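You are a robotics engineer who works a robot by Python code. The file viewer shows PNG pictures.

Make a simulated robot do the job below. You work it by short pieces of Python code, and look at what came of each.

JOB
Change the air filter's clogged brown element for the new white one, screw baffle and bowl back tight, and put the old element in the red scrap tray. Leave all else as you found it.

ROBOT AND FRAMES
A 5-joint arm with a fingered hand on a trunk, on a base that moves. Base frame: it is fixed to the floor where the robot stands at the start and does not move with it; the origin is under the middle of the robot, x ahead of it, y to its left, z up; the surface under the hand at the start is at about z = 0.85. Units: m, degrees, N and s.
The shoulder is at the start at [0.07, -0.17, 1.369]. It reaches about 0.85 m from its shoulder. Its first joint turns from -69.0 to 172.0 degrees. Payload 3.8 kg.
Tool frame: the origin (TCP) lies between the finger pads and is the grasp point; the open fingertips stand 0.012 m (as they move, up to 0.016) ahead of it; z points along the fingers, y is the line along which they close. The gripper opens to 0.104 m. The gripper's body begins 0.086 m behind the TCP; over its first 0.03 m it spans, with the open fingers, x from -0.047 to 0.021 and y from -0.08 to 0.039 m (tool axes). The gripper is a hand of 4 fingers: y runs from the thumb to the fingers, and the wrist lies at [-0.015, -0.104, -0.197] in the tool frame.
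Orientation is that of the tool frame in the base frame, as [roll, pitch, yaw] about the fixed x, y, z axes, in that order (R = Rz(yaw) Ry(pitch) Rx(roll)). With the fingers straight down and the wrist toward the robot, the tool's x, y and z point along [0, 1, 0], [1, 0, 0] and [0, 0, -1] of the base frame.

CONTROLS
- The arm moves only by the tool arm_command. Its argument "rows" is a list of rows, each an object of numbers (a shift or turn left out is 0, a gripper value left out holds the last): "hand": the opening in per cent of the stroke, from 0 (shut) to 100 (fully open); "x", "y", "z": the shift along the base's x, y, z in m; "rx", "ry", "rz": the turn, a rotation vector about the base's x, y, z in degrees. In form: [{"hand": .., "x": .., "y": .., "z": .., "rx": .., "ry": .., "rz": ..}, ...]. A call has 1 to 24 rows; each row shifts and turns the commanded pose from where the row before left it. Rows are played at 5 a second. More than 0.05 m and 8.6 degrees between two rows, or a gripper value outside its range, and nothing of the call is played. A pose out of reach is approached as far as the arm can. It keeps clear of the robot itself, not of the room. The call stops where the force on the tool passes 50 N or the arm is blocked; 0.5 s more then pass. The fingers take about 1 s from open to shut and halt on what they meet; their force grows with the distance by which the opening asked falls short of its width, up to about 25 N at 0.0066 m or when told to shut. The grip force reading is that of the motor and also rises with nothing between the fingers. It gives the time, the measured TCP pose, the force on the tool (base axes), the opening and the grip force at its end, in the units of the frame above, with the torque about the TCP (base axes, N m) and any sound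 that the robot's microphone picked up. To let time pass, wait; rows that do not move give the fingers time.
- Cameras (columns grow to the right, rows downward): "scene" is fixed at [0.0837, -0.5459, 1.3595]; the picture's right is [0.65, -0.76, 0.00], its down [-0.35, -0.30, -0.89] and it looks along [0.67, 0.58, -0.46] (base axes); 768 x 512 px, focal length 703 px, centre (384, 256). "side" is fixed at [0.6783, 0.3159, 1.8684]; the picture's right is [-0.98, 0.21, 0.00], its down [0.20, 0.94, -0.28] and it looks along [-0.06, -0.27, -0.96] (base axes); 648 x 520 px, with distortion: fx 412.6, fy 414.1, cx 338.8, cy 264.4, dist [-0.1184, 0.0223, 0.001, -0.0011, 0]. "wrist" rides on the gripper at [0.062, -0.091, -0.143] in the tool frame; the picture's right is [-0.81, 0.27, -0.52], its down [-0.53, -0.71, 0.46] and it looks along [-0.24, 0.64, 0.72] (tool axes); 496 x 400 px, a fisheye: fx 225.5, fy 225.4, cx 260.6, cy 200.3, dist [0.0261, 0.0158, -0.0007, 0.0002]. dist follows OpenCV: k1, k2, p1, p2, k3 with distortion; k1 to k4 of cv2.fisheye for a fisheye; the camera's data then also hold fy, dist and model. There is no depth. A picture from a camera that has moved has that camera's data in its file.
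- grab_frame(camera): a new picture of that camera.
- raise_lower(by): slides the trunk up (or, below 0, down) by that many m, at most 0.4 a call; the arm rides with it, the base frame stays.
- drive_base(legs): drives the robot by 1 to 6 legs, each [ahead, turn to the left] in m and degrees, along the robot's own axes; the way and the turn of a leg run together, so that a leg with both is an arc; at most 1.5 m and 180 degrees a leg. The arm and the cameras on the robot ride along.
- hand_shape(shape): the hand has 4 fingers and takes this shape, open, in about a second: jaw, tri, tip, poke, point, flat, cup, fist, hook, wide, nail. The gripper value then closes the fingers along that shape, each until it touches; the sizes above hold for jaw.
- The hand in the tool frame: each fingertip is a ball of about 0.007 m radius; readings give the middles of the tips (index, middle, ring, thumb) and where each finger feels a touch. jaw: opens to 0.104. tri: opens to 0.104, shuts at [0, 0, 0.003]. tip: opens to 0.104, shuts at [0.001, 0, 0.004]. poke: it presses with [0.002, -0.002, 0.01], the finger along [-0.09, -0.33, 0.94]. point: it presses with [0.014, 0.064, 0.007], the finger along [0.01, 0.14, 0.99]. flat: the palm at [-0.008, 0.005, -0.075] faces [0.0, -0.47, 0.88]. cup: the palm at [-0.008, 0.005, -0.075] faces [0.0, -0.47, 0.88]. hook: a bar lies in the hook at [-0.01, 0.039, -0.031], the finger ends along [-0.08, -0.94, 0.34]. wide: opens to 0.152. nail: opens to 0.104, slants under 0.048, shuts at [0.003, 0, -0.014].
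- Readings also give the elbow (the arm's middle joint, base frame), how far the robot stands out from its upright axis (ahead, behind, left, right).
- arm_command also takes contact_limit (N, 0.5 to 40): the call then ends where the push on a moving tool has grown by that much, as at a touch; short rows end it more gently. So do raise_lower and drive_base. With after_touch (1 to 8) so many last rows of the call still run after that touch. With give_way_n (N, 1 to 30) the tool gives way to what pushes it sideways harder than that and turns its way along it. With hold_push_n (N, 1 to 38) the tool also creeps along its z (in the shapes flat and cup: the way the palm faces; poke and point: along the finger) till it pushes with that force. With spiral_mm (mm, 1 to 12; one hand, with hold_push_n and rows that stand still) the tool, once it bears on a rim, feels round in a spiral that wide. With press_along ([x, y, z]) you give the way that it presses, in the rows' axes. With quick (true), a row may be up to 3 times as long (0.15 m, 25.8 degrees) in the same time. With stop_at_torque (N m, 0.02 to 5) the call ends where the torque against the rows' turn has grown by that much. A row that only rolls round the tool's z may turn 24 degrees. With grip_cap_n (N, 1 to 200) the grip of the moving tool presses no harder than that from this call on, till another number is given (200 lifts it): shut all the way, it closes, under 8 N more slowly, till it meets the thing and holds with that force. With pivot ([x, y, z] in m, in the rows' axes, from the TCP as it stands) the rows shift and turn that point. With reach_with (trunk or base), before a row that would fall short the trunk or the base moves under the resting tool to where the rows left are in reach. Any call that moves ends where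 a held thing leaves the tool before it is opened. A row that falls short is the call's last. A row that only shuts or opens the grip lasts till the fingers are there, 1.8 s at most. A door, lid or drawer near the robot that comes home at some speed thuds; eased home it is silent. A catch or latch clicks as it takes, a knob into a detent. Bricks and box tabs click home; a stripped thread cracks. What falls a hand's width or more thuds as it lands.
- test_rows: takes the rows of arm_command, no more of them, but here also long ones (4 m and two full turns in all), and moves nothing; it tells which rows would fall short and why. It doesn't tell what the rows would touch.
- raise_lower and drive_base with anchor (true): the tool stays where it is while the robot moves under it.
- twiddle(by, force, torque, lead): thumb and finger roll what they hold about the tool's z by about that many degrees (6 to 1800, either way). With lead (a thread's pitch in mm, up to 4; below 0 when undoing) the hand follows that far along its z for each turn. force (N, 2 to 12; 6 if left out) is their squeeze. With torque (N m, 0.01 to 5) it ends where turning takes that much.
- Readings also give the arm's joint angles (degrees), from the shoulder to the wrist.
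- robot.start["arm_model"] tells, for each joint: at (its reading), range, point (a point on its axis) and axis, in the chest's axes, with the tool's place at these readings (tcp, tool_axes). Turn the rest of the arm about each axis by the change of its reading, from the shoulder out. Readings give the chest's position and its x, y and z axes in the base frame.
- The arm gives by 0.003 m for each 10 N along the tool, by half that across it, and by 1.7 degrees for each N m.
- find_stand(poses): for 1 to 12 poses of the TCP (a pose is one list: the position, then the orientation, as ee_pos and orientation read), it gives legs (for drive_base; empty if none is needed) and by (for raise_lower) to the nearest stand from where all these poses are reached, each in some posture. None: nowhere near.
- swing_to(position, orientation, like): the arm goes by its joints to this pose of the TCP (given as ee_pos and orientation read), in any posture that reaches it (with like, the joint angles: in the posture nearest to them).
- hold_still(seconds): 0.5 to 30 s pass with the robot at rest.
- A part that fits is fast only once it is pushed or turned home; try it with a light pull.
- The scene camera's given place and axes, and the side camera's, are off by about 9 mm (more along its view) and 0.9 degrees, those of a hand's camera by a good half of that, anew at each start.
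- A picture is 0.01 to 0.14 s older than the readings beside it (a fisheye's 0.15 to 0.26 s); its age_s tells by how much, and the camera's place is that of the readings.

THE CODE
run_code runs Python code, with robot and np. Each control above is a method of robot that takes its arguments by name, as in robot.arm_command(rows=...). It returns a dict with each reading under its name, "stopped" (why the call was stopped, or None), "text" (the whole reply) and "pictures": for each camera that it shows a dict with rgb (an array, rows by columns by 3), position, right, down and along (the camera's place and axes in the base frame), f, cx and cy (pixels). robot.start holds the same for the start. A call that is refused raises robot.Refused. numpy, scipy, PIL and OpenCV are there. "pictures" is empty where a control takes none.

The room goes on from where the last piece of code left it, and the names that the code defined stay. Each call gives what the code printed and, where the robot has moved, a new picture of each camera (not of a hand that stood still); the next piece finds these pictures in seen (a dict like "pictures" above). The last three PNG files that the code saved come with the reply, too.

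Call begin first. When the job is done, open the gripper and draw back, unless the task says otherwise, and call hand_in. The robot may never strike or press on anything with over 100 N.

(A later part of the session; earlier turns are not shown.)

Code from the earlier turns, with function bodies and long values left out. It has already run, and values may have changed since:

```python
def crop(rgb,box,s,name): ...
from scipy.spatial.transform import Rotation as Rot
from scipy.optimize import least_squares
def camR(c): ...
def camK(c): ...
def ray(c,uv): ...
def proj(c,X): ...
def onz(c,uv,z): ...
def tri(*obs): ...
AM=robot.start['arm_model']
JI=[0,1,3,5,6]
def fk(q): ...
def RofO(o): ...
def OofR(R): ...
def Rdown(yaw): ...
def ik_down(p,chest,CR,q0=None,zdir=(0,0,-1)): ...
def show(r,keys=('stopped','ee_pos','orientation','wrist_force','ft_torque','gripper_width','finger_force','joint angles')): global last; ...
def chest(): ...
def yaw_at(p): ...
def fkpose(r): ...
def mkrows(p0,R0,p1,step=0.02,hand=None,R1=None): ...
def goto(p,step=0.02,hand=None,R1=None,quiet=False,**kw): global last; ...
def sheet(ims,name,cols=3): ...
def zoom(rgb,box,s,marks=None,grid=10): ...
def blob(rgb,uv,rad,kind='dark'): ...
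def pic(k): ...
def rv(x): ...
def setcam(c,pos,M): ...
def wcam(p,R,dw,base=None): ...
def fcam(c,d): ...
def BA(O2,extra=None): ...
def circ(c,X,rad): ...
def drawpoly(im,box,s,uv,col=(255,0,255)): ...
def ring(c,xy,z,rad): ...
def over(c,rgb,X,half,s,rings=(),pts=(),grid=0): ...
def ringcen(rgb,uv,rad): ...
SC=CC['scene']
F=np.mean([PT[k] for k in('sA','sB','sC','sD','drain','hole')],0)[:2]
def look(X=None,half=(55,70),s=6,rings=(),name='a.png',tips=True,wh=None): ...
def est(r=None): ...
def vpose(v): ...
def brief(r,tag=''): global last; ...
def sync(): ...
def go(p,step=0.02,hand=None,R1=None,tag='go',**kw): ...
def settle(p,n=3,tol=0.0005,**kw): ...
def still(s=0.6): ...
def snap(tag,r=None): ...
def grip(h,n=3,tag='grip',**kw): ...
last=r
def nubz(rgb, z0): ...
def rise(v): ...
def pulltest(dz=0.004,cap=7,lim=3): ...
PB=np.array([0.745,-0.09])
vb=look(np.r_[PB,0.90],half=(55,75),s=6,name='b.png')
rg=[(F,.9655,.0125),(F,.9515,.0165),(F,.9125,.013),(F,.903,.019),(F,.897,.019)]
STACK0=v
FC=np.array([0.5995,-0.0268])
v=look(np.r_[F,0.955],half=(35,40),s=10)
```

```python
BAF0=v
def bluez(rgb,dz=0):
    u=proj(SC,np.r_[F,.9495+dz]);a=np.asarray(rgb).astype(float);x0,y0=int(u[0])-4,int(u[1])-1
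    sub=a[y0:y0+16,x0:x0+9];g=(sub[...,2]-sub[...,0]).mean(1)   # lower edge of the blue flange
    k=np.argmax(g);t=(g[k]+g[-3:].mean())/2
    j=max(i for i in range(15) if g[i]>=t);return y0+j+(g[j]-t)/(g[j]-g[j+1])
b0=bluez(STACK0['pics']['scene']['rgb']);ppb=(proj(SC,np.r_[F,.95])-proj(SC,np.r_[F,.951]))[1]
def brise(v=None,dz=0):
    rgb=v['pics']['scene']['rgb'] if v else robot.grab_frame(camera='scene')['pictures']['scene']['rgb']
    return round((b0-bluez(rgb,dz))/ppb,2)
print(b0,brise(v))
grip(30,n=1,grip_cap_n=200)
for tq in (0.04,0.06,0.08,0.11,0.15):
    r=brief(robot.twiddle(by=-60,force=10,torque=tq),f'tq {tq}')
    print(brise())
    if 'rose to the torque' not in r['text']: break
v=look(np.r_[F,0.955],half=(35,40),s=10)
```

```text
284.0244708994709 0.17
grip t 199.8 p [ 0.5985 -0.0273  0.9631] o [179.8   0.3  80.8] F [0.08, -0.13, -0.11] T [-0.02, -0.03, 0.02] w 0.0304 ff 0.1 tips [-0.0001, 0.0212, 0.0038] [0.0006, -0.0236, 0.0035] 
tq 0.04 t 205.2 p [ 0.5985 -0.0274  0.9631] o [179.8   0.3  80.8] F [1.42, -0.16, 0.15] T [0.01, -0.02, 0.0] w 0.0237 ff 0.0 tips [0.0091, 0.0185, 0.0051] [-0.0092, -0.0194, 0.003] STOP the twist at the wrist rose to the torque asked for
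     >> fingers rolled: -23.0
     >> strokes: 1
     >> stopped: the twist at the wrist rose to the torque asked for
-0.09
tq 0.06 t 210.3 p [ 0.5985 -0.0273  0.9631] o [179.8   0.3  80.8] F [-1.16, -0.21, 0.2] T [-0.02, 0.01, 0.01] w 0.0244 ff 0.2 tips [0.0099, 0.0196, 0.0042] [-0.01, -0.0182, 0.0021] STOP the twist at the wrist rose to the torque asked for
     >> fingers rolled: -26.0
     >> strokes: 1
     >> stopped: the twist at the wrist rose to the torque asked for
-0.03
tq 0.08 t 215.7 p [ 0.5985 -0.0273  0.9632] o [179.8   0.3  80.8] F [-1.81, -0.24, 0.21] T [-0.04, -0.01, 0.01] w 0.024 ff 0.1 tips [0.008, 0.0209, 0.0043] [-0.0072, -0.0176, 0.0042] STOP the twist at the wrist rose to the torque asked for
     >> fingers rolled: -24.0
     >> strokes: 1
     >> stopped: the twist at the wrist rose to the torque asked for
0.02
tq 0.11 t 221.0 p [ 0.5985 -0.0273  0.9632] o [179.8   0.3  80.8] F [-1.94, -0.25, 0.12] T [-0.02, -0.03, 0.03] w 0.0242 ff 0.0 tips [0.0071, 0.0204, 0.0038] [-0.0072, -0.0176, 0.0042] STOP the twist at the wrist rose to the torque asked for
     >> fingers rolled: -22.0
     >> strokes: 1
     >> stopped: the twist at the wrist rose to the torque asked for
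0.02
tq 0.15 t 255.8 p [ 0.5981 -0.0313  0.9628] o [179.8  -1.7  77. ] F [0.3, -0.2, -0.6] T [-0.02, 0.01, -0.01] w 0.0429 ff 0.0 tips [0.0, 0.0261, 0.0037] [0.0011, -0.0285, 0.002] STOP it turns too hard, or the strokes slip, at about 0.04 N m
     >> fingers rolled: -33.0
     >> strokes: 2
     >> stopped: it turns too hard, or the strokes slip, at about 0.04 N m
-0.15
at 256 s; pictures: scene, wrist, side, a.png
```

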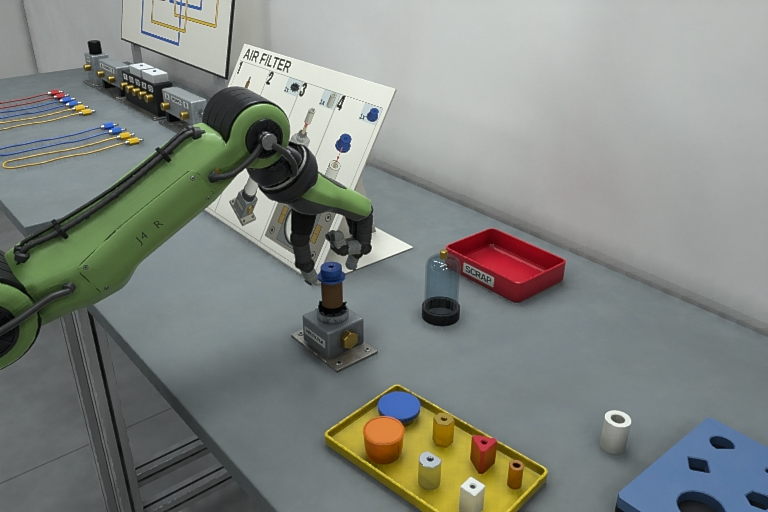

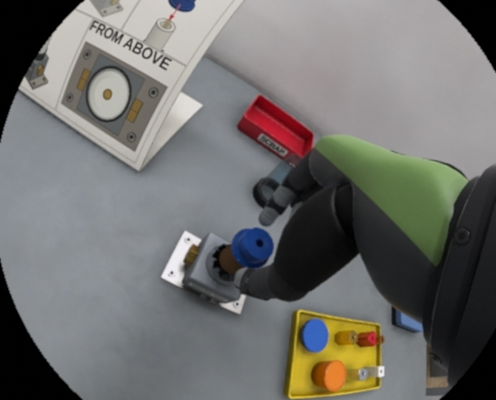

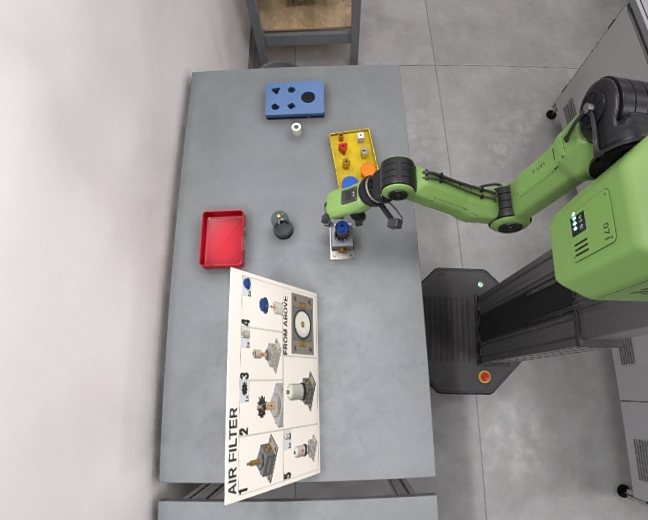

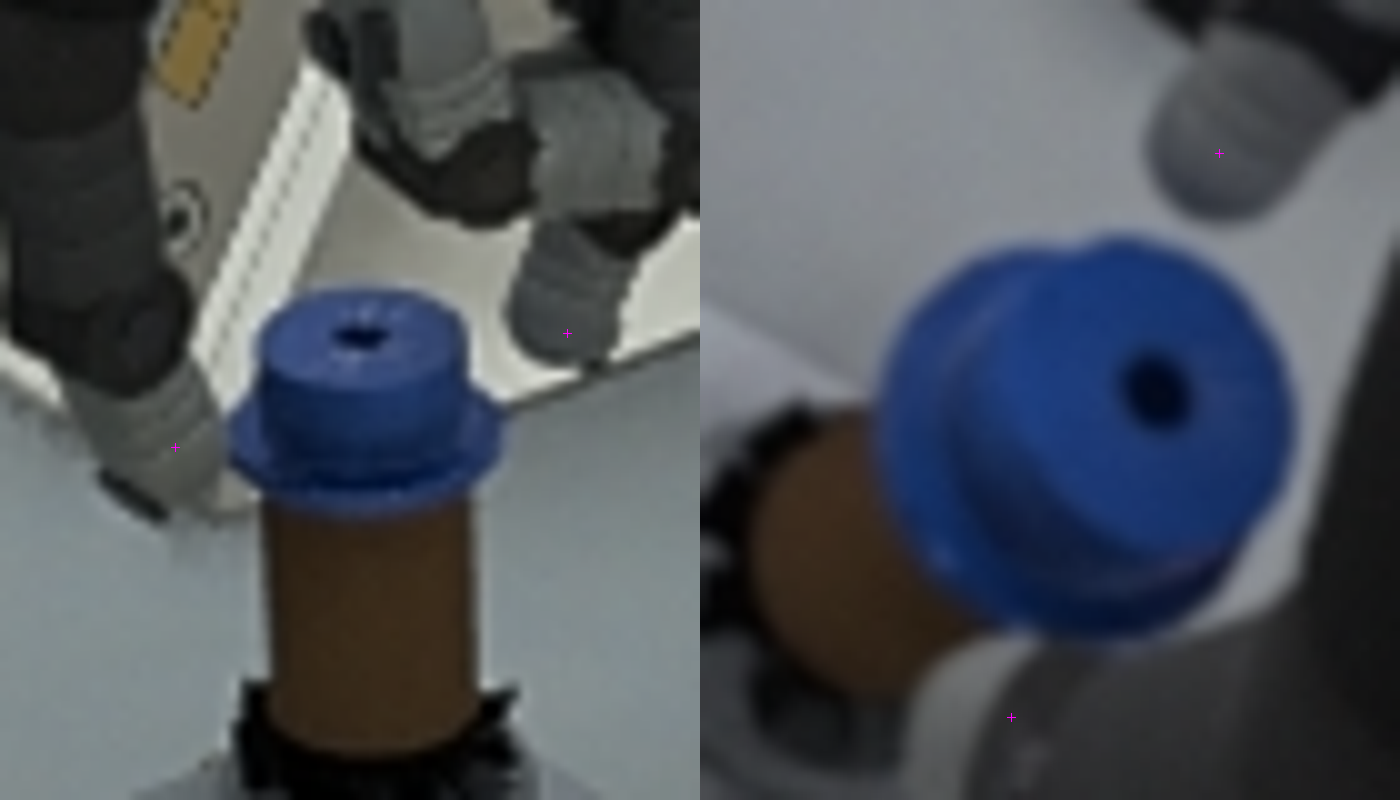

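```python
go(np.r_[FC,0.964],step=0.003)
settle(np.r_[FC,0.964])
grip(31,n=1)
r=brief(robot.twiddle(by=-120,force=10),'undo');print(brise())
v=look(np.r_[F,0.955],half=(35,40),s=10)
```

```text
go t 256.5 p [ 0.5994 -0.0273  0.9641] o [180.    0.   80.5] F [1.2, -0.5, 0.1] T [-0.03, 0.01, -0.01] w 0.0429 ff 0.1 tips [0.0, 0.0261, 0.0037] [0.0011, -0.0285, 0.002] 
grip t 257.8 p [ 0.5998 -0.0253  0.9633] o [-180.    -0.1   80.5] F [0.14, 0.18, -0.04] T [0.01, -0.05, -0.03] w 0.0344 ff 0.0 tips [-0.0002, 0.0245, 0.0048] [-0.0001, -0.0254, 0.0028] 
undo t 266.9 p [ 0.5997 -0.0259  0.9637] o [-180.    -0.1   80.5] F [0.01, 0.2, 0.09] T [0.02, 0.0, -0.04] w 0.0226 ff 0.1 tips [0.0099, 0.0186, 0.0042] [-0.0091, -0.0189, 0.0033] STOP it turns too hard, or the strokes slip, at about 0.19 N m
     >> fingers rolled: -81.0
     >> strokes: 3
     >> stopped: it turns too hard, or the strokes slip, at about 0.19 N m
-0.05
at 267 s; pictures: scene, wrist, side, a.png
```

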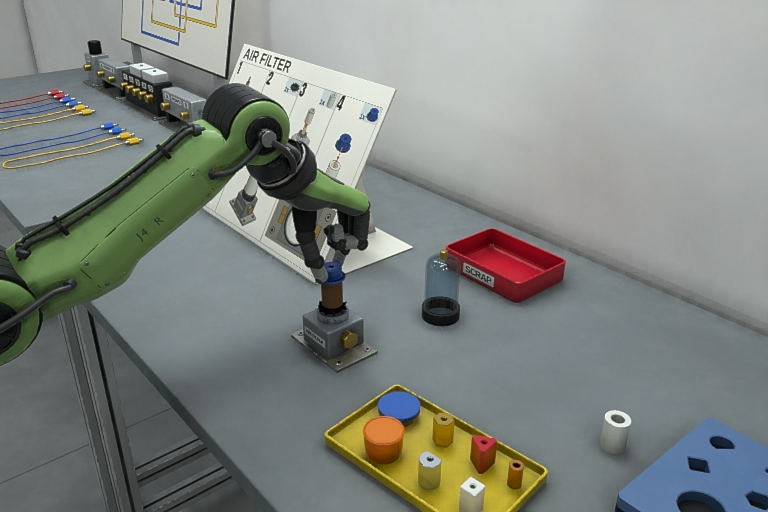

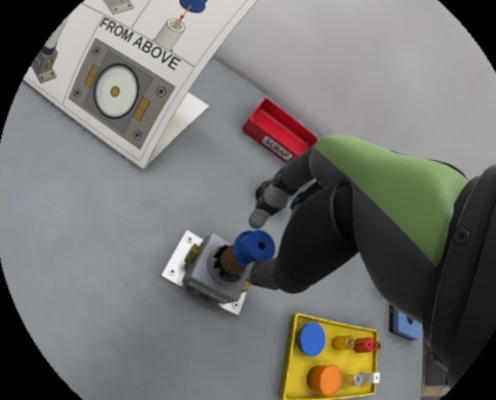

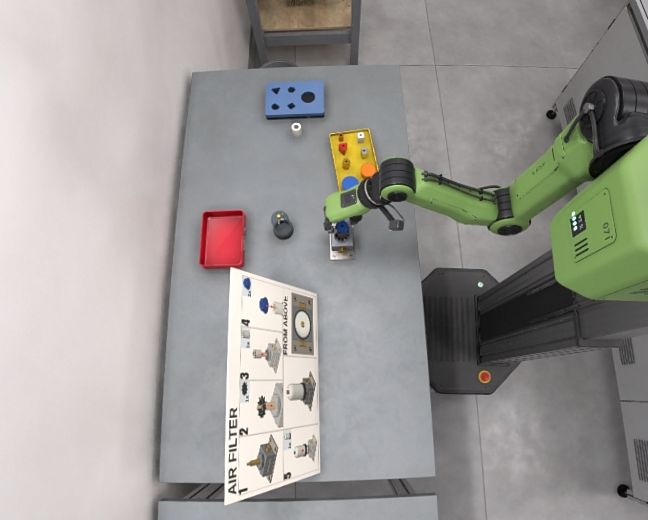

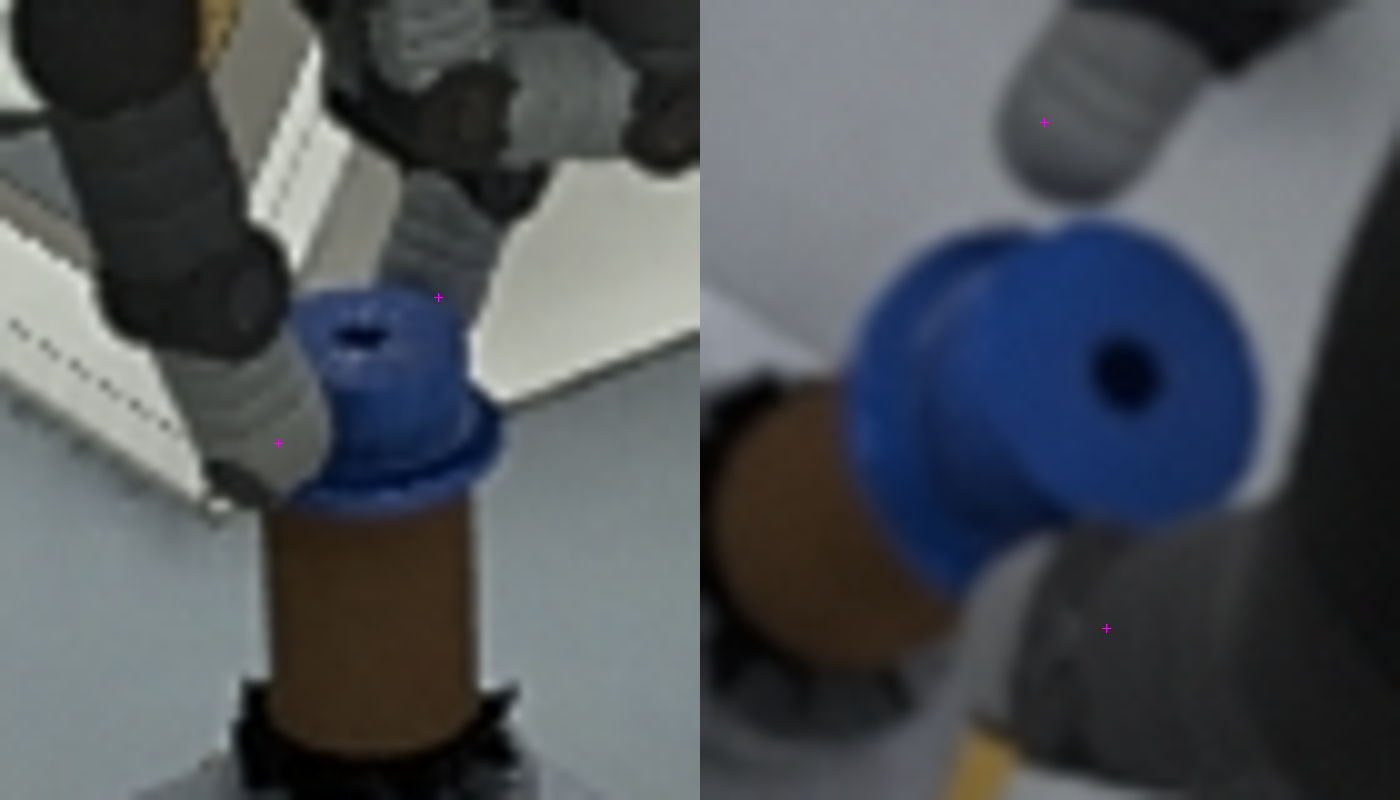

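```python
grip(31,n=1)
settle(np.r_[0.5992,-0.027,0.9635],n=2)
r=brief(robot.twiddle(by=-120,force=12),'undo');print(brise())
v=look(np.r_[F,0.955],half=(35,40),s=10)
```

```text
grip t 267.8 p [ 0.6    -0.0259  0.9642] o [179.9  -0.1  80.5] F [0.53, -0.04, -0.13] T [0.0, -0.01, 0.01] w 0.0294 ff 0.0 tips [-0.0006, 0.0229, 0.0045] [-0.0001, -0.0239, 0.0034] 
 settle t 268.3 p [ 0.5989 -0.0265  0.9629] o [-180.     0.    80.5] F [0.5, -0.6, -0.5] T [0.03, -0.02, -0.02] w 0.0294 ff 0.0 tips [-0.0006, 0.0229, 0.0045] [-0.0001, -0.0239, 0.0034] 
 settle t 268.7 p [ 0.5999 -0.0276  0.9636] o [180.    0.1  80.4] F [-0.5, -0.8, -0.1] T [-0.04, -0.02, 0.02] w 0.0294 ff 0.0 tips [-0.0006, 0.0229, 0.0045] [-0.0001, -0.0239, 0.0034] 
undo t 276.0 p [ 0.6001 -0.0277  0.9635] o [-179.9    0.2   80.6] F [-0.46, 0.07, 0.03] T [0.01, 0.02, -0.02] w 0.0252 ff 0.0 tips [0.0085, 0.0198, 0.0035] [-0.0071, -0.0199, 0.0035] STOP it turns too hard, or the strokes slip, at about 0.24 N m
     >> fingers rolled: -38.0
     >> strokes: 2
     >> stopped: it turns too hard, or the strokes slip, at about 0.24 N m
0.01
at 276 s; pictures: scene, wrist, side, a.png
```

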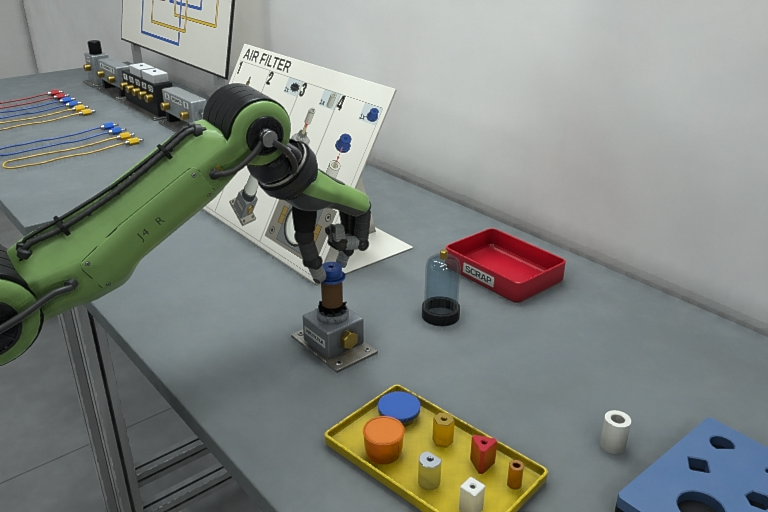

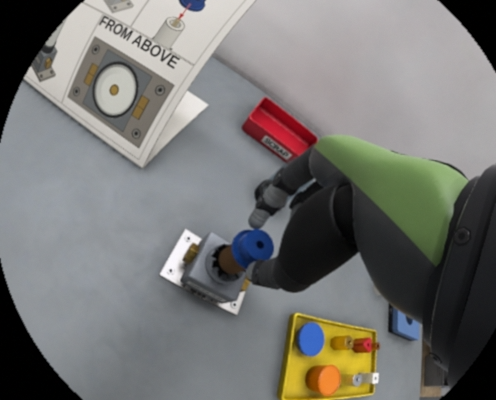

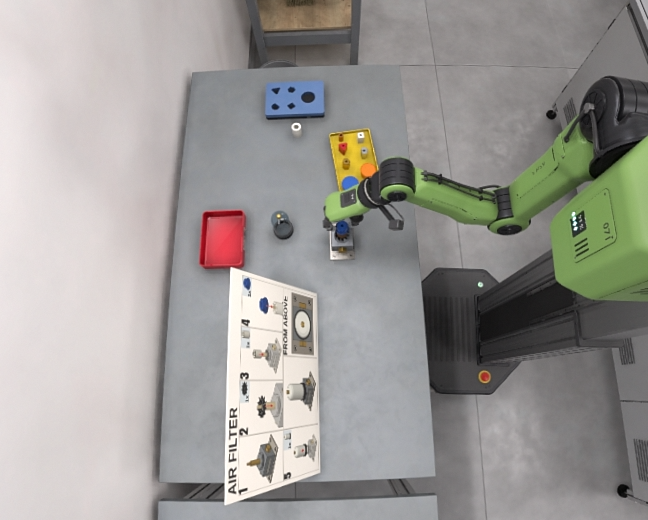

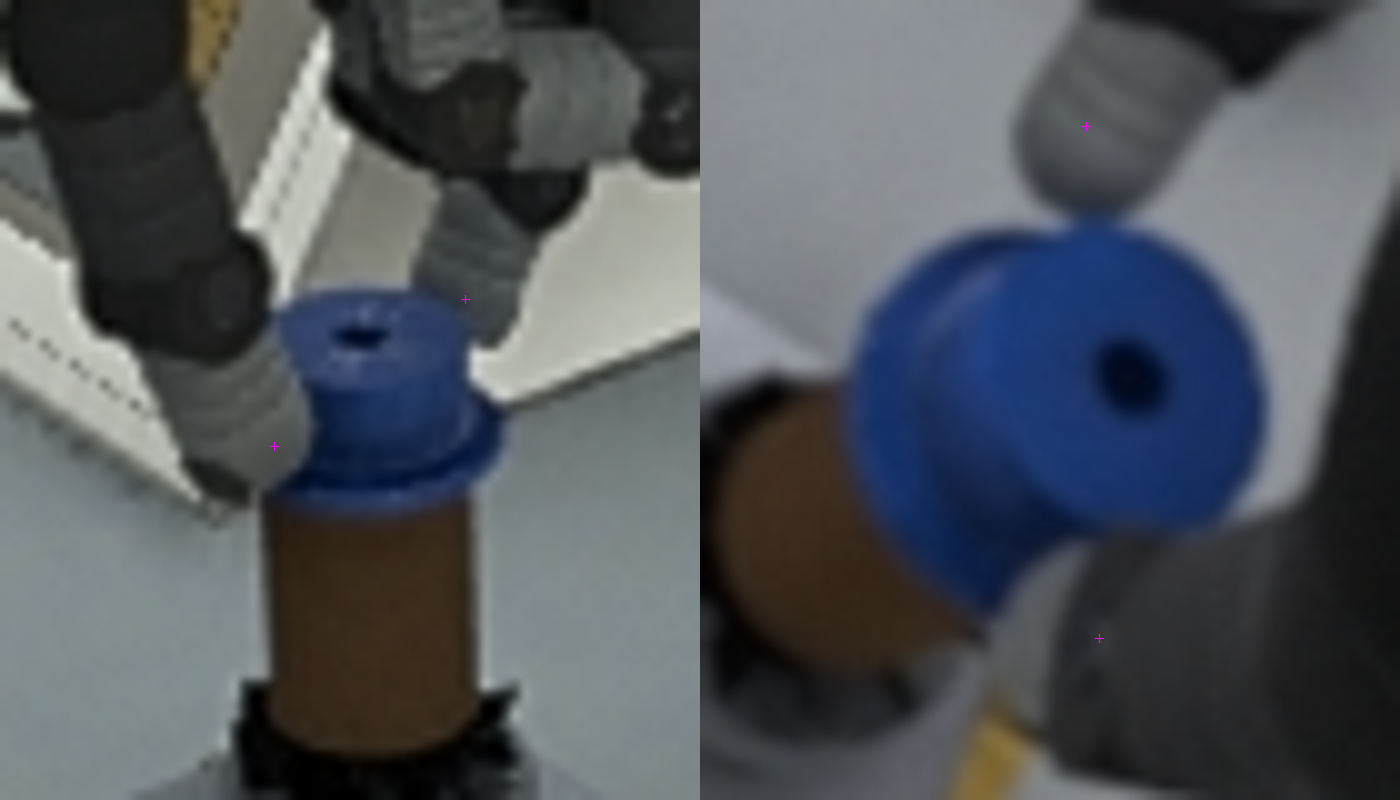

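```python
def ik_pinch(c,az,zt=0.0035):
    ch,CR=chest();q0=np.array(last['joint angles'],float)
    lo=np.array([AM['range'][j][0] for j in JI]);hi=np.array([AM['range'][j][1] for j in JI])
    yd=np.array([np.cos(np.radians(az)),np.sin(np.radians(az)),0])
    def pose(x):
        q=np.zeros(7);q[JI]=x;pp,R=fk(q);return ch+CR@pp+[0.0017,0.0008,0],rv([0,-.03,.09])@CR@R
    def f(x):
        pp,R=pose(x);return np.r_[(pp+R[:,2]*zt-c)*1000,(R[:,1]-yd)*200]
    s=least_squares(f,q0[JI],bounds=(lo,hi));p,R=pose(s.x)
    return p,R,s.x,np.linalg.norm(s.fun)
C0=np.array([0.5993,-0.027,0.9602])
for d in range(-25,26,5):
    p,R,q,e=ik_pinch(C0,-9.5+d);print(d,p,OofR(R).round(1),q.round(1),round(e,2))
def rows_through(poses,p0=None,R0=None):
    if p0 is None: p0,R0=est()
    rows=[]
    for p,R in poses:
        w=np.degrees(Rot.from_matrix(R@R0.T).as_rotvec());d=p-p0
        rows.append(dict(x=float(d[0]),y=float(d[1]),z=float(d[2]),rx=float(w[0]),ry=float(w[1]),rz=float(w[2])));p0,R0=p,R
    return rows
rows=rows_through([ik_pinch(C0,-9.5+d)[:2] for d in (-4,-8,-12,-8,-4,0,4,8,12)])
print(robot.test_rows(rows=rows)['text'])
```

```text
-25 [ 0.5987 -0.0279  0.9635] [180.  -17.4  55.5] [  0.3  -0.7 117.  -77.   26.3] 0.0
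-20 [ 0.5989 -0.0277  0.9636] [180.  -13.5  60.5] [  1.7  -1.1 116.4 -79.1  19.9] 0.0
-15 [ 0.5991 -0.0275  0.9636] [180.   -9.9  65.5] [  2.8  -1.6 115.9 -80.7  13.6] 0.0
-10 [ 0.5992 -0.0274  0.9637] [180.   -6.5  70.5] [  3.6  -2.  115.5 -81.7   7.4] 0.0
-5 [ 0.5993 -0.0272  0.9637] [-180.    -3.2   75.5] [  4.2  -2.5 115.1 -82.4   1.2] 0.0
0 [ 0.5993 -0.027   0.9637] [-180.     0.    80.5] [  4.6  -3.  115.  -82.7  -5. ] 0.0
5 [ 0.5993 -0.0268  0.9637] [180.    3.2  85.5] [  4.7  -3.5 114.9 -82.6 -11.2] 0.0
10 [ 0.5993 -0.0266  0.9637] [180.    6.5  90.5] [  4.6  -4.1 115.  -82.3 -17.5] 0.0
15 [ 0.5992 -0.0264  0.9636] [180.   10.   95.5] [  4.2  -4.7 115.2 -81.6 -23.8] 0.0
20 [ 0.5991 -0.0262  0.9636] [180.   13.6 100.5] [  3.5  -5.3 115.6 -80.4 -30.4] 0.0
25 [ 0.599  -0.026   0.9635] [180.   17.6 105.5] [  2.4  -6.  116.2 -78.6 -37.1] 0.0
every row is in reach
fingertips at the last pose, as now bent (base frame): [[0.618, -0.017, 0.96], [0.595, -0.028, 1.016], [0.593, -0.043, 1.027], [0.578, -0.034, 0.963]]
at 276 s; pictures: scene, wrist, side
```

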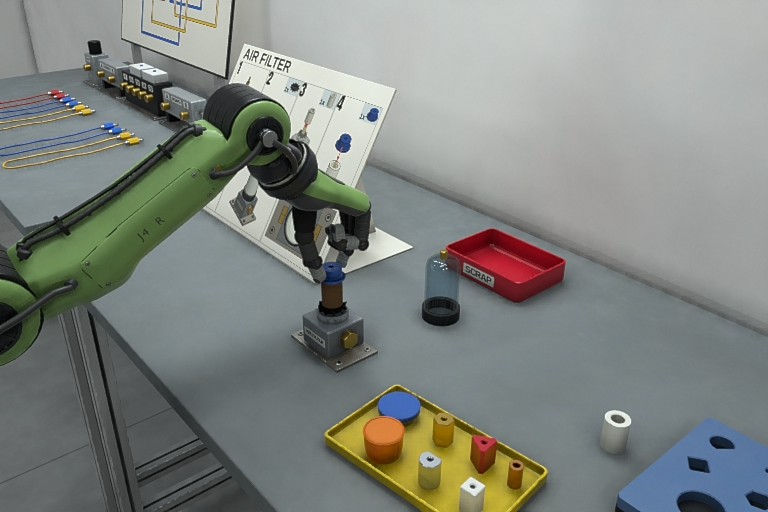

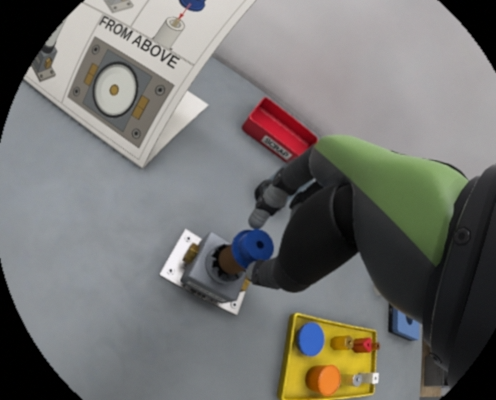

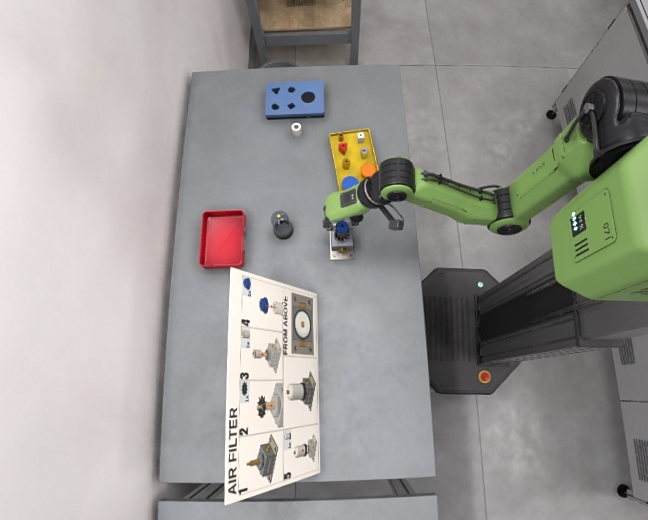

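```python
AZ0=-9.5
def swing(c,d0,d1,step=3,tag='swing',tail=0,**kw):
    n=max(1,int(np.ceil(abs(d1-d0)/step)))
    rows=rows_through([ik_pinch(c,AZ0+d)[:2] for d in np.linspace(d0,d1,n+1)[1:]])
    return brief(robot.arm_command(rows=rows+[{}]*tail,**kw),tag)
grip(33,n=1)
swing(C0,0,-15)
swing(C0,-15,-15)
grip(0,grip_cap_n=20)
d=-15
while d<15:
    r=swing(C0,d,d+3,tail=2,tag=f'd={d+3}');d+=3
    if abs(r['ft_torque'][2])>0.5 or r['stopped'] or r['gripper_width']<0.015: break
print(brise())
v=look(np.r_[F,0.955],half=(35,40),s=10)
```

```text
grip t 276.9 p [ 0.6002 -0.0272  0.9635] o [-179.9    0.1   80.6] F [-0.04, 0.13, 0.06] T [0.01, 0.02, -0.01] w 0.0303 ff 0.1 tips [0.0004, 0.0243, 0.0043] [-0.0006, -0.025, 0.0035] 
swing t 278.4 p [ 0.5983 -0.0272  0.9644] o [179.7  -9.9  65.6] F [0.6, 0.4, 0.3] T [0.01, 0.05, 0.02] w 0.0303 ff 0.0 tips [0.0004, 0.0243, 0.0043] [-0.0006, -0.025, 0.0035] 
swing t 279.0 p [ 0.5989 -0.0279  0.9642] o [-179.9   -9.8   65.4] F [0.0, -0.5, -0.4] T [-0.01, 0.01, 0.01] w 0.0303 ff 0.2 tips [0.0004, 0.0243, 0.0043] [-0.0006, -0.025, 0.0035] 
grip t 280.7 p [ 0.6001 -0.0271  0.9632] o [-179.9   -9.9   65.5] F [1.39, 1.16, -0.03] T [-0.02, -0.04, 0.04] w 0.0185 ff 20.2 tips [0.0013, 0.0163, 0.0042] [-0.0002, -0.0163, 0.0027] 
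     >> touch: [[-0.0009, 0.0128, 0.0035], -, -, [-0.0012, -0.011, 0.001]]
d=-12 t 281.4 p [ 0.5993 -0.0276  0.9642] o [-179.8   -7.7   68.6] F [4.94, 3.34, 0.27] T [-0.03, -0.02, 0.06] w 0.0183 ff 20.1 tips [0.0017, 0.0172, 0.0043] [0.0008, -0.0172, 0.0028] 
     >> touch: [[-0.0009, 0.013, 0.0039], -, -, [-0.0005, -0.0119, 0.0022]]
d=-9 t 282.1 p [ 0.5995 -0.0278  0.9641] o [180.   -6.   71.2] F [4.13, 2.84, -0.15] T [-0.04, -0.1, -0.01] w 0.0183 ff 20.0 tips [-0.0002, 0.0175, 0.0042] [0.0023, -0.0171, 0.0021] 
     >> touch: [[-0.0008, 0.0131, 0.0041], -, -, [0.0014, -0.0124, 0.0023]]
d=-6 t 283.0 p [ 0.5996 -0.0275  0.9639] o [179.7  -3.6  74.7] F [3.51, 2.5, 0.01] T [0.01, -0.05, -0.06] w 0.0182 ff 19.9 tips [0.0002, 0.0166, 0.0042] [0.003, -0.0172, 0.0023] 
     >> touch: [[-0.0011, 0.0138, 0.0037], -, -, [0.0006, -0.0125, 0.0015]]
d=-3 t 283.7 p [ 0.5994 -0.0274  0.9641] o [-180.    -2.1   77. ] F [4.44, 1.4, -0.16] T [-0.02, -0.05, -0.1] w 0.0179 ff 19.3 tips [-0.0005, 0.0166, 0.0037] [0.0026, -0.0161, 0.0026] 
     >> touch: [[-0.0005, 0.0131, 0.0042], -, -, [0.0007, -0.0123, 0.002]]
d=0 t 284.6 p [ 0.5991 -0.0269  0.9639] o [179.9   0.1  80.5] F [5.28, 2.31, 0.15] T [-0.04, -0.09, -0.17] w 0.0179 ff 20.3 tips [-0.0005, 0.0166, 0.0037] [0.0026, -0.0161, 0.0026] 
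     >> touch: [[-0.001, 0.0133, 0.005], -, -, [0.0012, -0.0118, 0.0019]]
d=3 t 285.4 p [ 0.5987 -0.0265  0.9636] o [-179.8    1.9   83.4] F [4.44, 3.1, 0.01] T [0.03, -0.06, -0.24] w 0.0179 ff 19.9 tips [-0.0005, 0.0166, 0.0037] [0.0026, -0.0161, 0.0026] 
     >> touch: [[-0.0002, 0.0134, 0.0039], -, -, [0.0008, -0.0121, 0.0022]]
d=6 t 286.1 p [ 0.5988 -0.0269  0.9631] o [-180.     4.    86.6] F [2.75, 3.73, 0.24] T [0.0, -0.04, -0.2] w 0.018 ff 20.1 tips [-0.0005, 0.0166, 0.0037] [0.0016, -0.0166, 0.0031] 
     >> touch: [[-0.0005, 0.0131, 0.0046], -, -, [0.0018, -0.0122, 0.0032]]
d=9 t 286.8 p [ 0.5989 -0.0273  0.9634] o [-179.7    5.8   89.3] F [2.18, 1.53, -0.27] T [0.0, -0.06, -0.24] w 0.018 ff 20.6 tips [0.0004, 0.0156, 0.0041] [0.0003, -0.0165, 0.0033] 
     >> touch: [[0.0004, 0.0133, 0.0038], -, -, [-0.0001, -0.0119, 0.0031]]
d=12 t 287.5 p [ 0.5992 -0.0271  0.9635] o [-179.9    8.    92.5] F [1.58, -0.37, 0.11] T [0.0, -0.06, -0.24] w 0.018 ff 20.4 tips [0.0004, 0.0156, 0.0041] [0.0003, -0.0165, 0.0033] 
     >> touch: [[0.0, 0.0128, 0.0041], -, -, [-0.0012, -0.0121, 0.0021]]
d=15 t 288.2 p [ 0.5988 -0.0264  0.9643] o [-180.    10.    95.7] F [1.74, -0.89, -0.12] T [0.0, -0.07, -0.27] w 0.018 ff 20.3 tips [-0.0006, 0.0165, 0.0043] [0.0003, -0.0165, 0.0033] 
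     >> touch: [[0.0, 0.0131, 0.004], -, -, [-0.0013, -0.0121, 0.0034]]
0.14
at 288 s; pictures: scene, wrist, side, a.png
```

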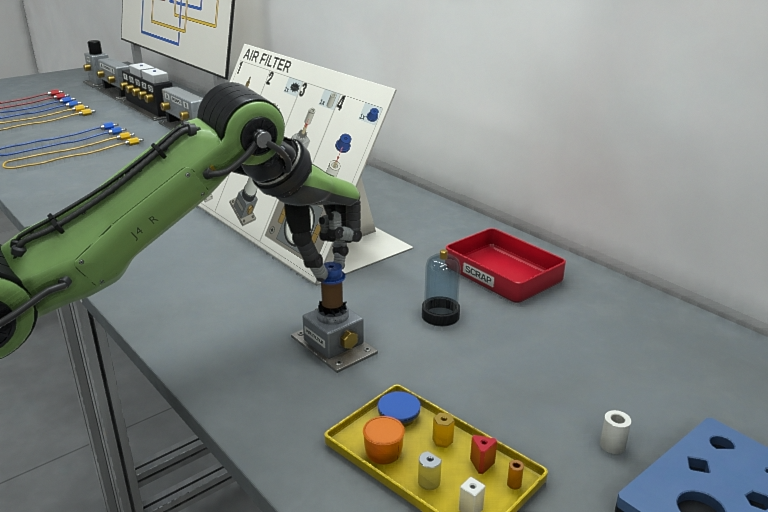

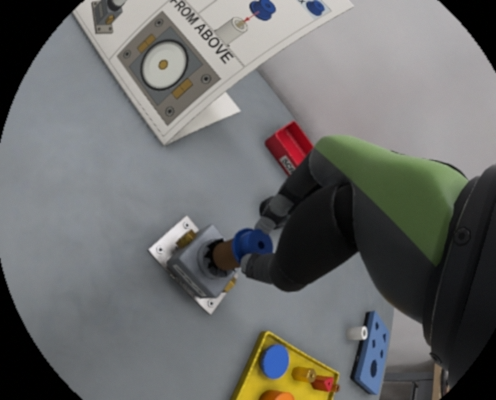

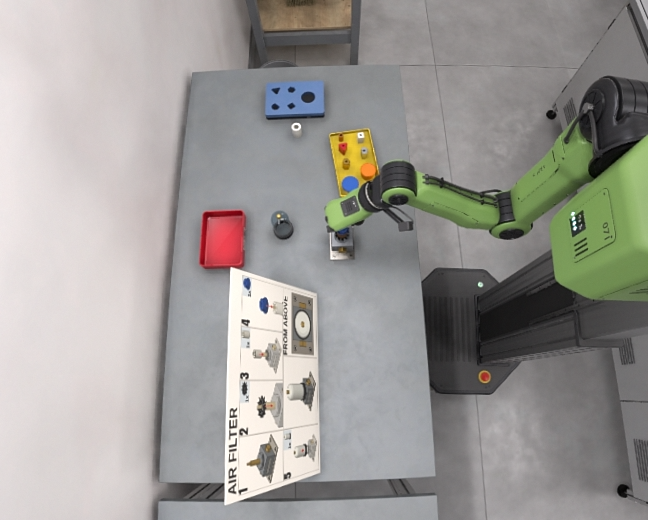

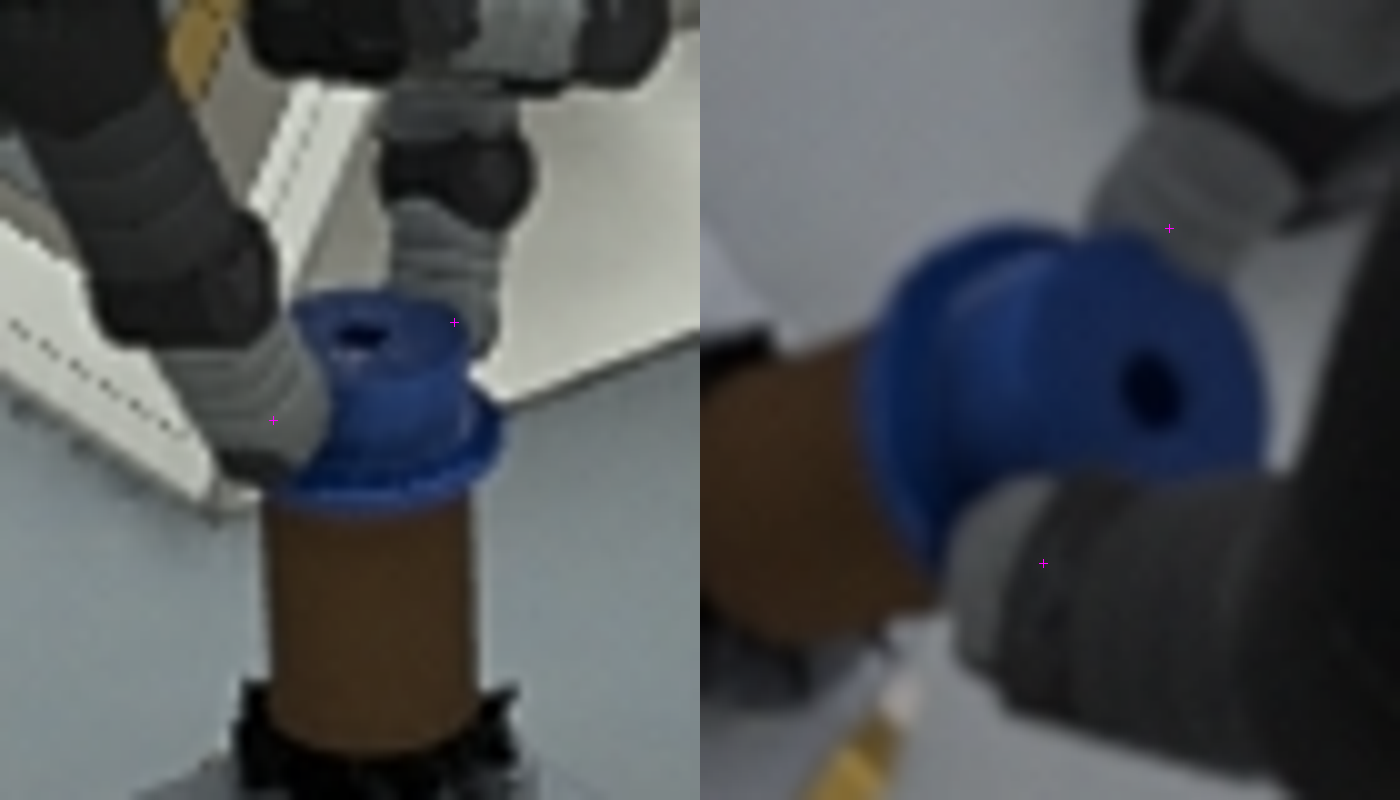

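```python
def stroke(c,d0,d1,cap=20,tmax=0.5,st=4,openw=33):
    sg=np.sign(d1-d0)
    grip(openw,n=1,tag='open')
    cur=OofR(est()[1])[2]-90-AZ0
    swing(c,cur,d0,tag='wind');swing(c,d0,d0,tag='wind')
    grip(0,grip_cap_n=cap,tag='shut')
    d=d0;out=[]
    while (d1-d)*sg>0.1:
        rows=rows_through([ik_pinch(c,AZ0+d+st*sg)[:2]]);r=robot.arm_command(rows=rows+[{},{}]);globals()['last']=r;d+=st*sg
        print(f"  d={d:.0f} Tz={r['ft_torque'][2]:.2f} F={r['mean force']} w={r['gripper_width']} tips x {r['fingertips'][0][0]} {r['fingertips'][3][0]}",r.get('sound',''),[l for l in r['text'].split('\n') if 'sound' in l or 'heard' in l],r['stopped'] or '')
        if abs(r['ft_torque'][2])>tmax or r['stopped'] or r['gripper_width']<0.015: break
    return r
C0=np.array([0.5998,-0.0268,0.9602])
stroke(C0,-20,20)
print(brise())
v=look(np.r_[F,0.955],half=(35,40),s=10)
```

```text
open t 290.1 p [ 0.5989 -0.0246  0.9649] o [-179.9   10.1   96.1] F [0.53, -0.49, -0.16] T [-0.01, 0.0, 0.02] w 0.0328 ff 0.0 tips [0.0003, 0.0253, 0.0056] [-0.0004, -0.0254, 0.0029] 
wind t 293.3 p [ 0.5995 -0.0277  0.9632] o [179.7 -13.6  60.5] F [0.8, 0.3, -0.6] T [0.04, -0.01, -0.02] w 0.0329 ff 0.1 tips [0.0003, 0.0253, 0.0056] [-0.0004, -0.0254, 0.0029] 
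wind t 293.6 p [ 0.5994 -0.0277  0.9627] o [179.7 -13.6  60.4] F [-0.8, -0.9, 0.8] T [0.0, 0.0, -0.02] w 0.0329 ff 0.1 tips [0.0003, 0.0253, 0.0056] [-0.0004, -0.0254, 0.0029] 
shut t 295.6 p [ 0.5996 -0.0279  0.9627] o [179.7 -13.6  60.5] F [0.09, -0.16, -0.01] T [-0.05, -0.05, -0.04] w 0.02 ff 19.8 tips [0.0002, 0.0173, 0.004] [0.0012, -0.0167, 0.0034] 
     >> touch: [[0.001, 0.0124, 0.0041], -, -, [0.0004, -0.0122, 0.0017]]
  d=-16 Tz=-0.09 F=[0.59, -1.27, 0.4] w=0.02 tips x 0.0002 0.0019  [] 
  d=-12 Tz=-0.13 F=[1.28, -0.23, -1.35] w=0.0221 tips x 0.0057 0.0004  [] 
  d=-8 Tz=-0.01 F=[2.52, 6.83, -1.29] w=0.0195 tips x 0.0009 0.0013  [] 
  d=-4 Tz=0.00 F=[3.63, 7.62, -1.14] w=0.0196 tips x 0.0009 0.0016  [] 
  d=0 Tz=-0.05 F=[4.45, 7.93, -3.27] w=0.019 tips x 0.0005 0.0041  [] 
  d=4 Tz=-0.11 F=[3.08, 8.12, -1.19] w=0.0186 tips x 0.0005 0.0037  [] 
  d=8 Tz=-0.17 F=[1.67, 7.97, -0.32] w=0.0177 tips x -0.0004 0.0037  [] 
  d=12 Tz=-0.29 F=[1.66, 7.32, 0.04] w=0.0177 tips x 0.0015 0.005  [] 
  d=16 Tz=0.05 F=[3.8, 17.23, 0.25] w=0.0158 tips x 0.0005 0.0043  [] 
  d=20 Tz=-0.01 F=[2.52, 18.19, 1.15] w=0.0165 tips x 0.0016 0.0063  [] 
0.24
at 304 s; pictures: scene, wrist, side, a.png
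```

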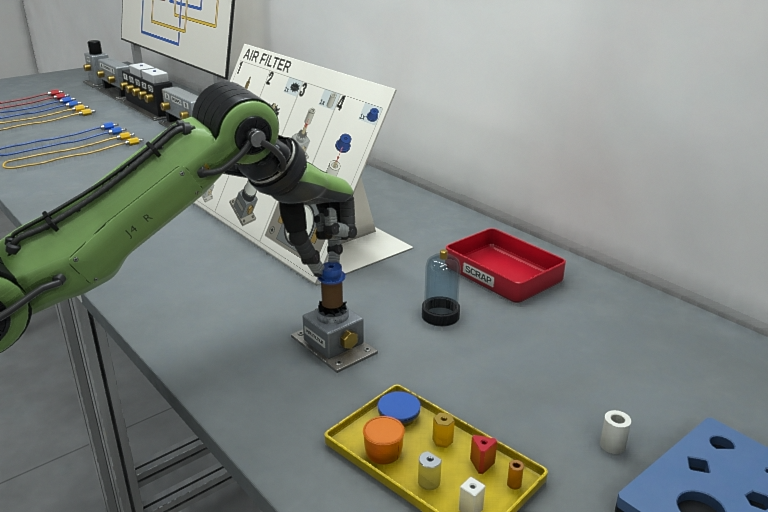

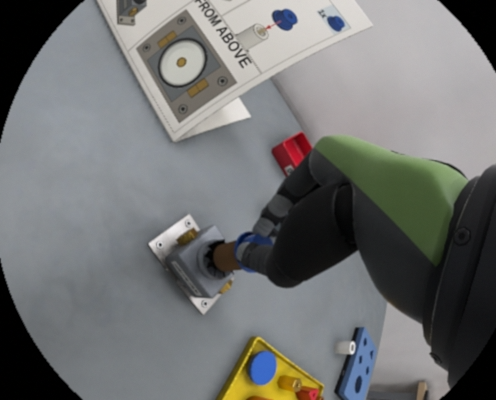

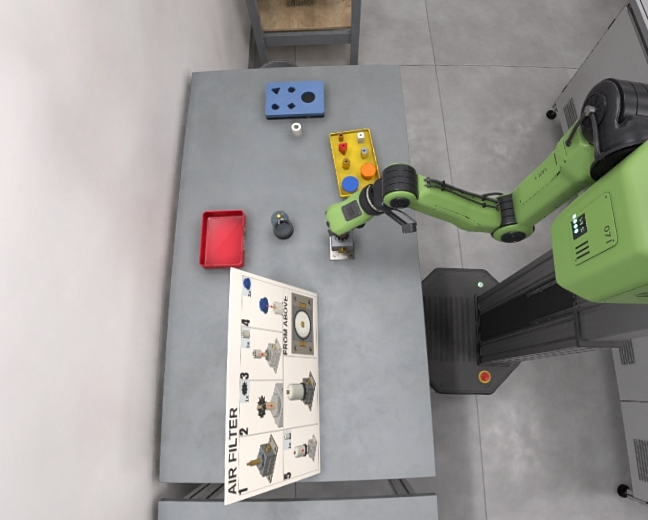

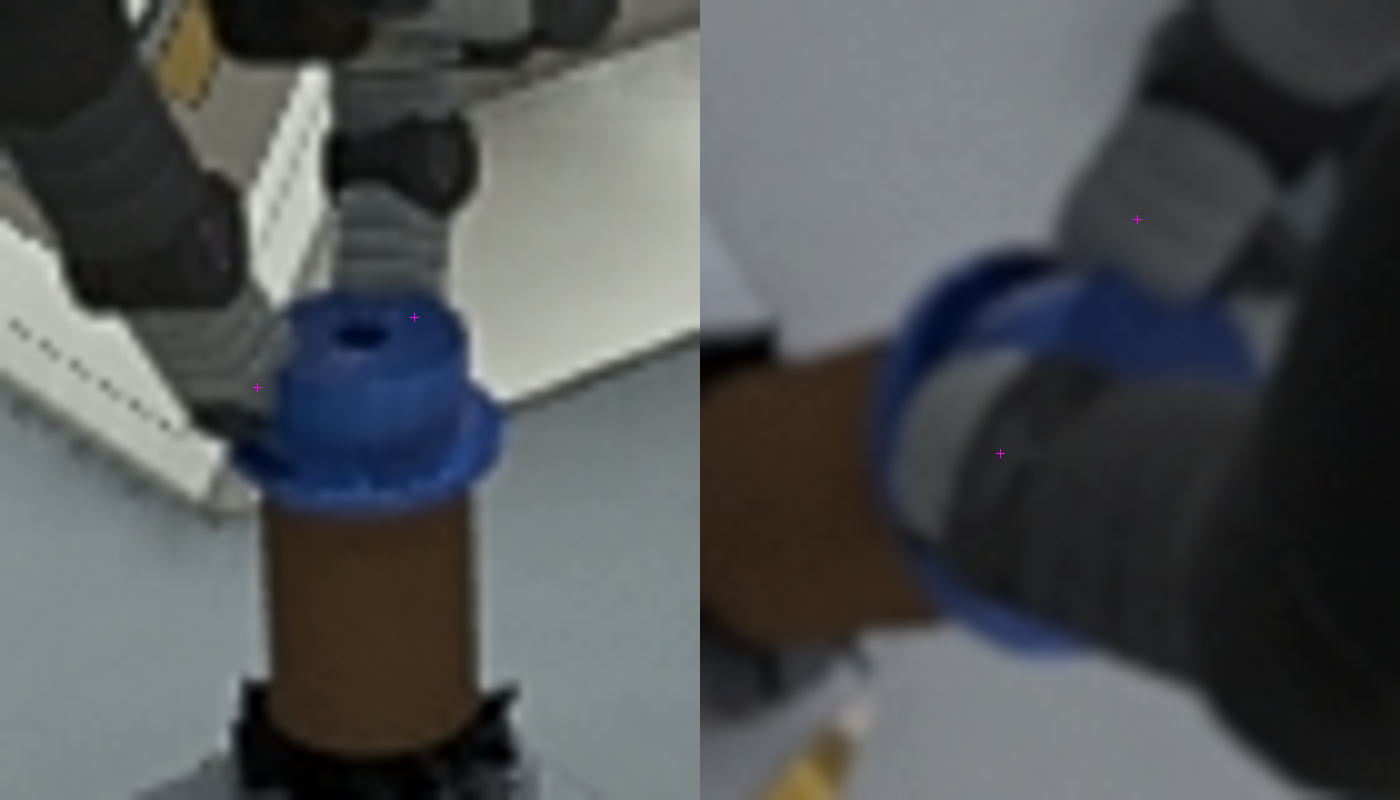

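```python
grip(36,n=2,tag='open')
swing(C0,20,0);swing(C0,0,0)
settle(np.r_[0.5995,-0.027,0.9637],n=2)
grip(31,n=1,grip_cap_n=200)
print(brise())
v1=look(np.r_[F,0.955],half=(35,40),s=10,name='b.png')
r=brief(robot.twiddle(by=-120,force=12),'undo');print(brise())
v=look(np.r_[F,0.955],half=(35,40),s=10)
```

```text
open t 306.7 p [ 0.5995 -0.0229  0.964 ] o [179.8  13.6 100.9] F [0.19, 2.49, 0.1] T [-0.04, -0.01, 0.04] w 0.0395 ff 0.1 tips [0.0, 0.0259, 0.0037] [-0.0012, -0.0269, 0.0032] 
swing t 308.7 p [ 0.5982 -0.0305  0.9614] o [-179.9    0.2   80.1] F [0.2, -0.3, -0.2] T [-0.03, -0.02, 0.0] w 0.0395 ff 0.1 tips [0.0, 0.0259, 0.0037] [-0.0012, -0.0269, 0.0032] 
swing t 309.5 p [ 0.6003 -0.0272  0.9641] o [-179.9    0.1   80.7] F [0.0, 0.7, 1.1] T [-0.01, -0.03, -0.02] w 0.0395 ff 0.1 tips [0.0, 0.0259, 0.0037] [-0.0012, -0.0269, 0.0032] 
 settle t 310.1 p [ 0.5994 -0.0273  0.9641] o [-180.     0.2   80.7] F [0.3, -0.5, 0.2] T [-0.01, 0.0, 0.0] w 0.0395 ff 0.0 tips [0.0, 0.0259, 0.0037] [-0.0012, -0.0269, 0.0032] 
 settle t 310.8 p [ 0.5992 -0.0265  0.9642] o [179.8  -0.   80.3] F [-0.2, -0.3, -0.1] T [-0.03, 0.01, 0.01] w 0.0395 ff 0.0 tips [0.0, 0.0259, 0.0037] [-0.0012, -0.0269, 0.0032] 
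grip t 312.1 p [ 0.5992 -0.0265  0.9642] o [179.8  -0.   80.3] F [0.06, -0.19, -0.15] T [-0.02, -0.01, 0.04] w 0.033 ff 0.0 tips [-0.0007, 0.0235, 0.0047] [-0.0001, -0.0244, 0.0033] 
-0.03
undo t 319.4 p [ 0.5992 -0.0265  0.9638] o [179.8  -0.   80.3] F [0.42, -0.07, 0.02] T [-0.03, -0.05, -0.04] w 0.0253 ff 0.1 tips [0.0101, 0.0189, 0.0041] [-0.0091, -0.0184, 0.0029] STOP it turns too hard, or the strokes slip, at about 0.23 N m
     >> fingers rolled: -47.0
     >> strokes: 2
     >> stopped: it turns too hard, or the strokes slip, at about 0.23 N m
0.02
at 319 s; pictures: scene, wrist, side, b.png, a.png
```

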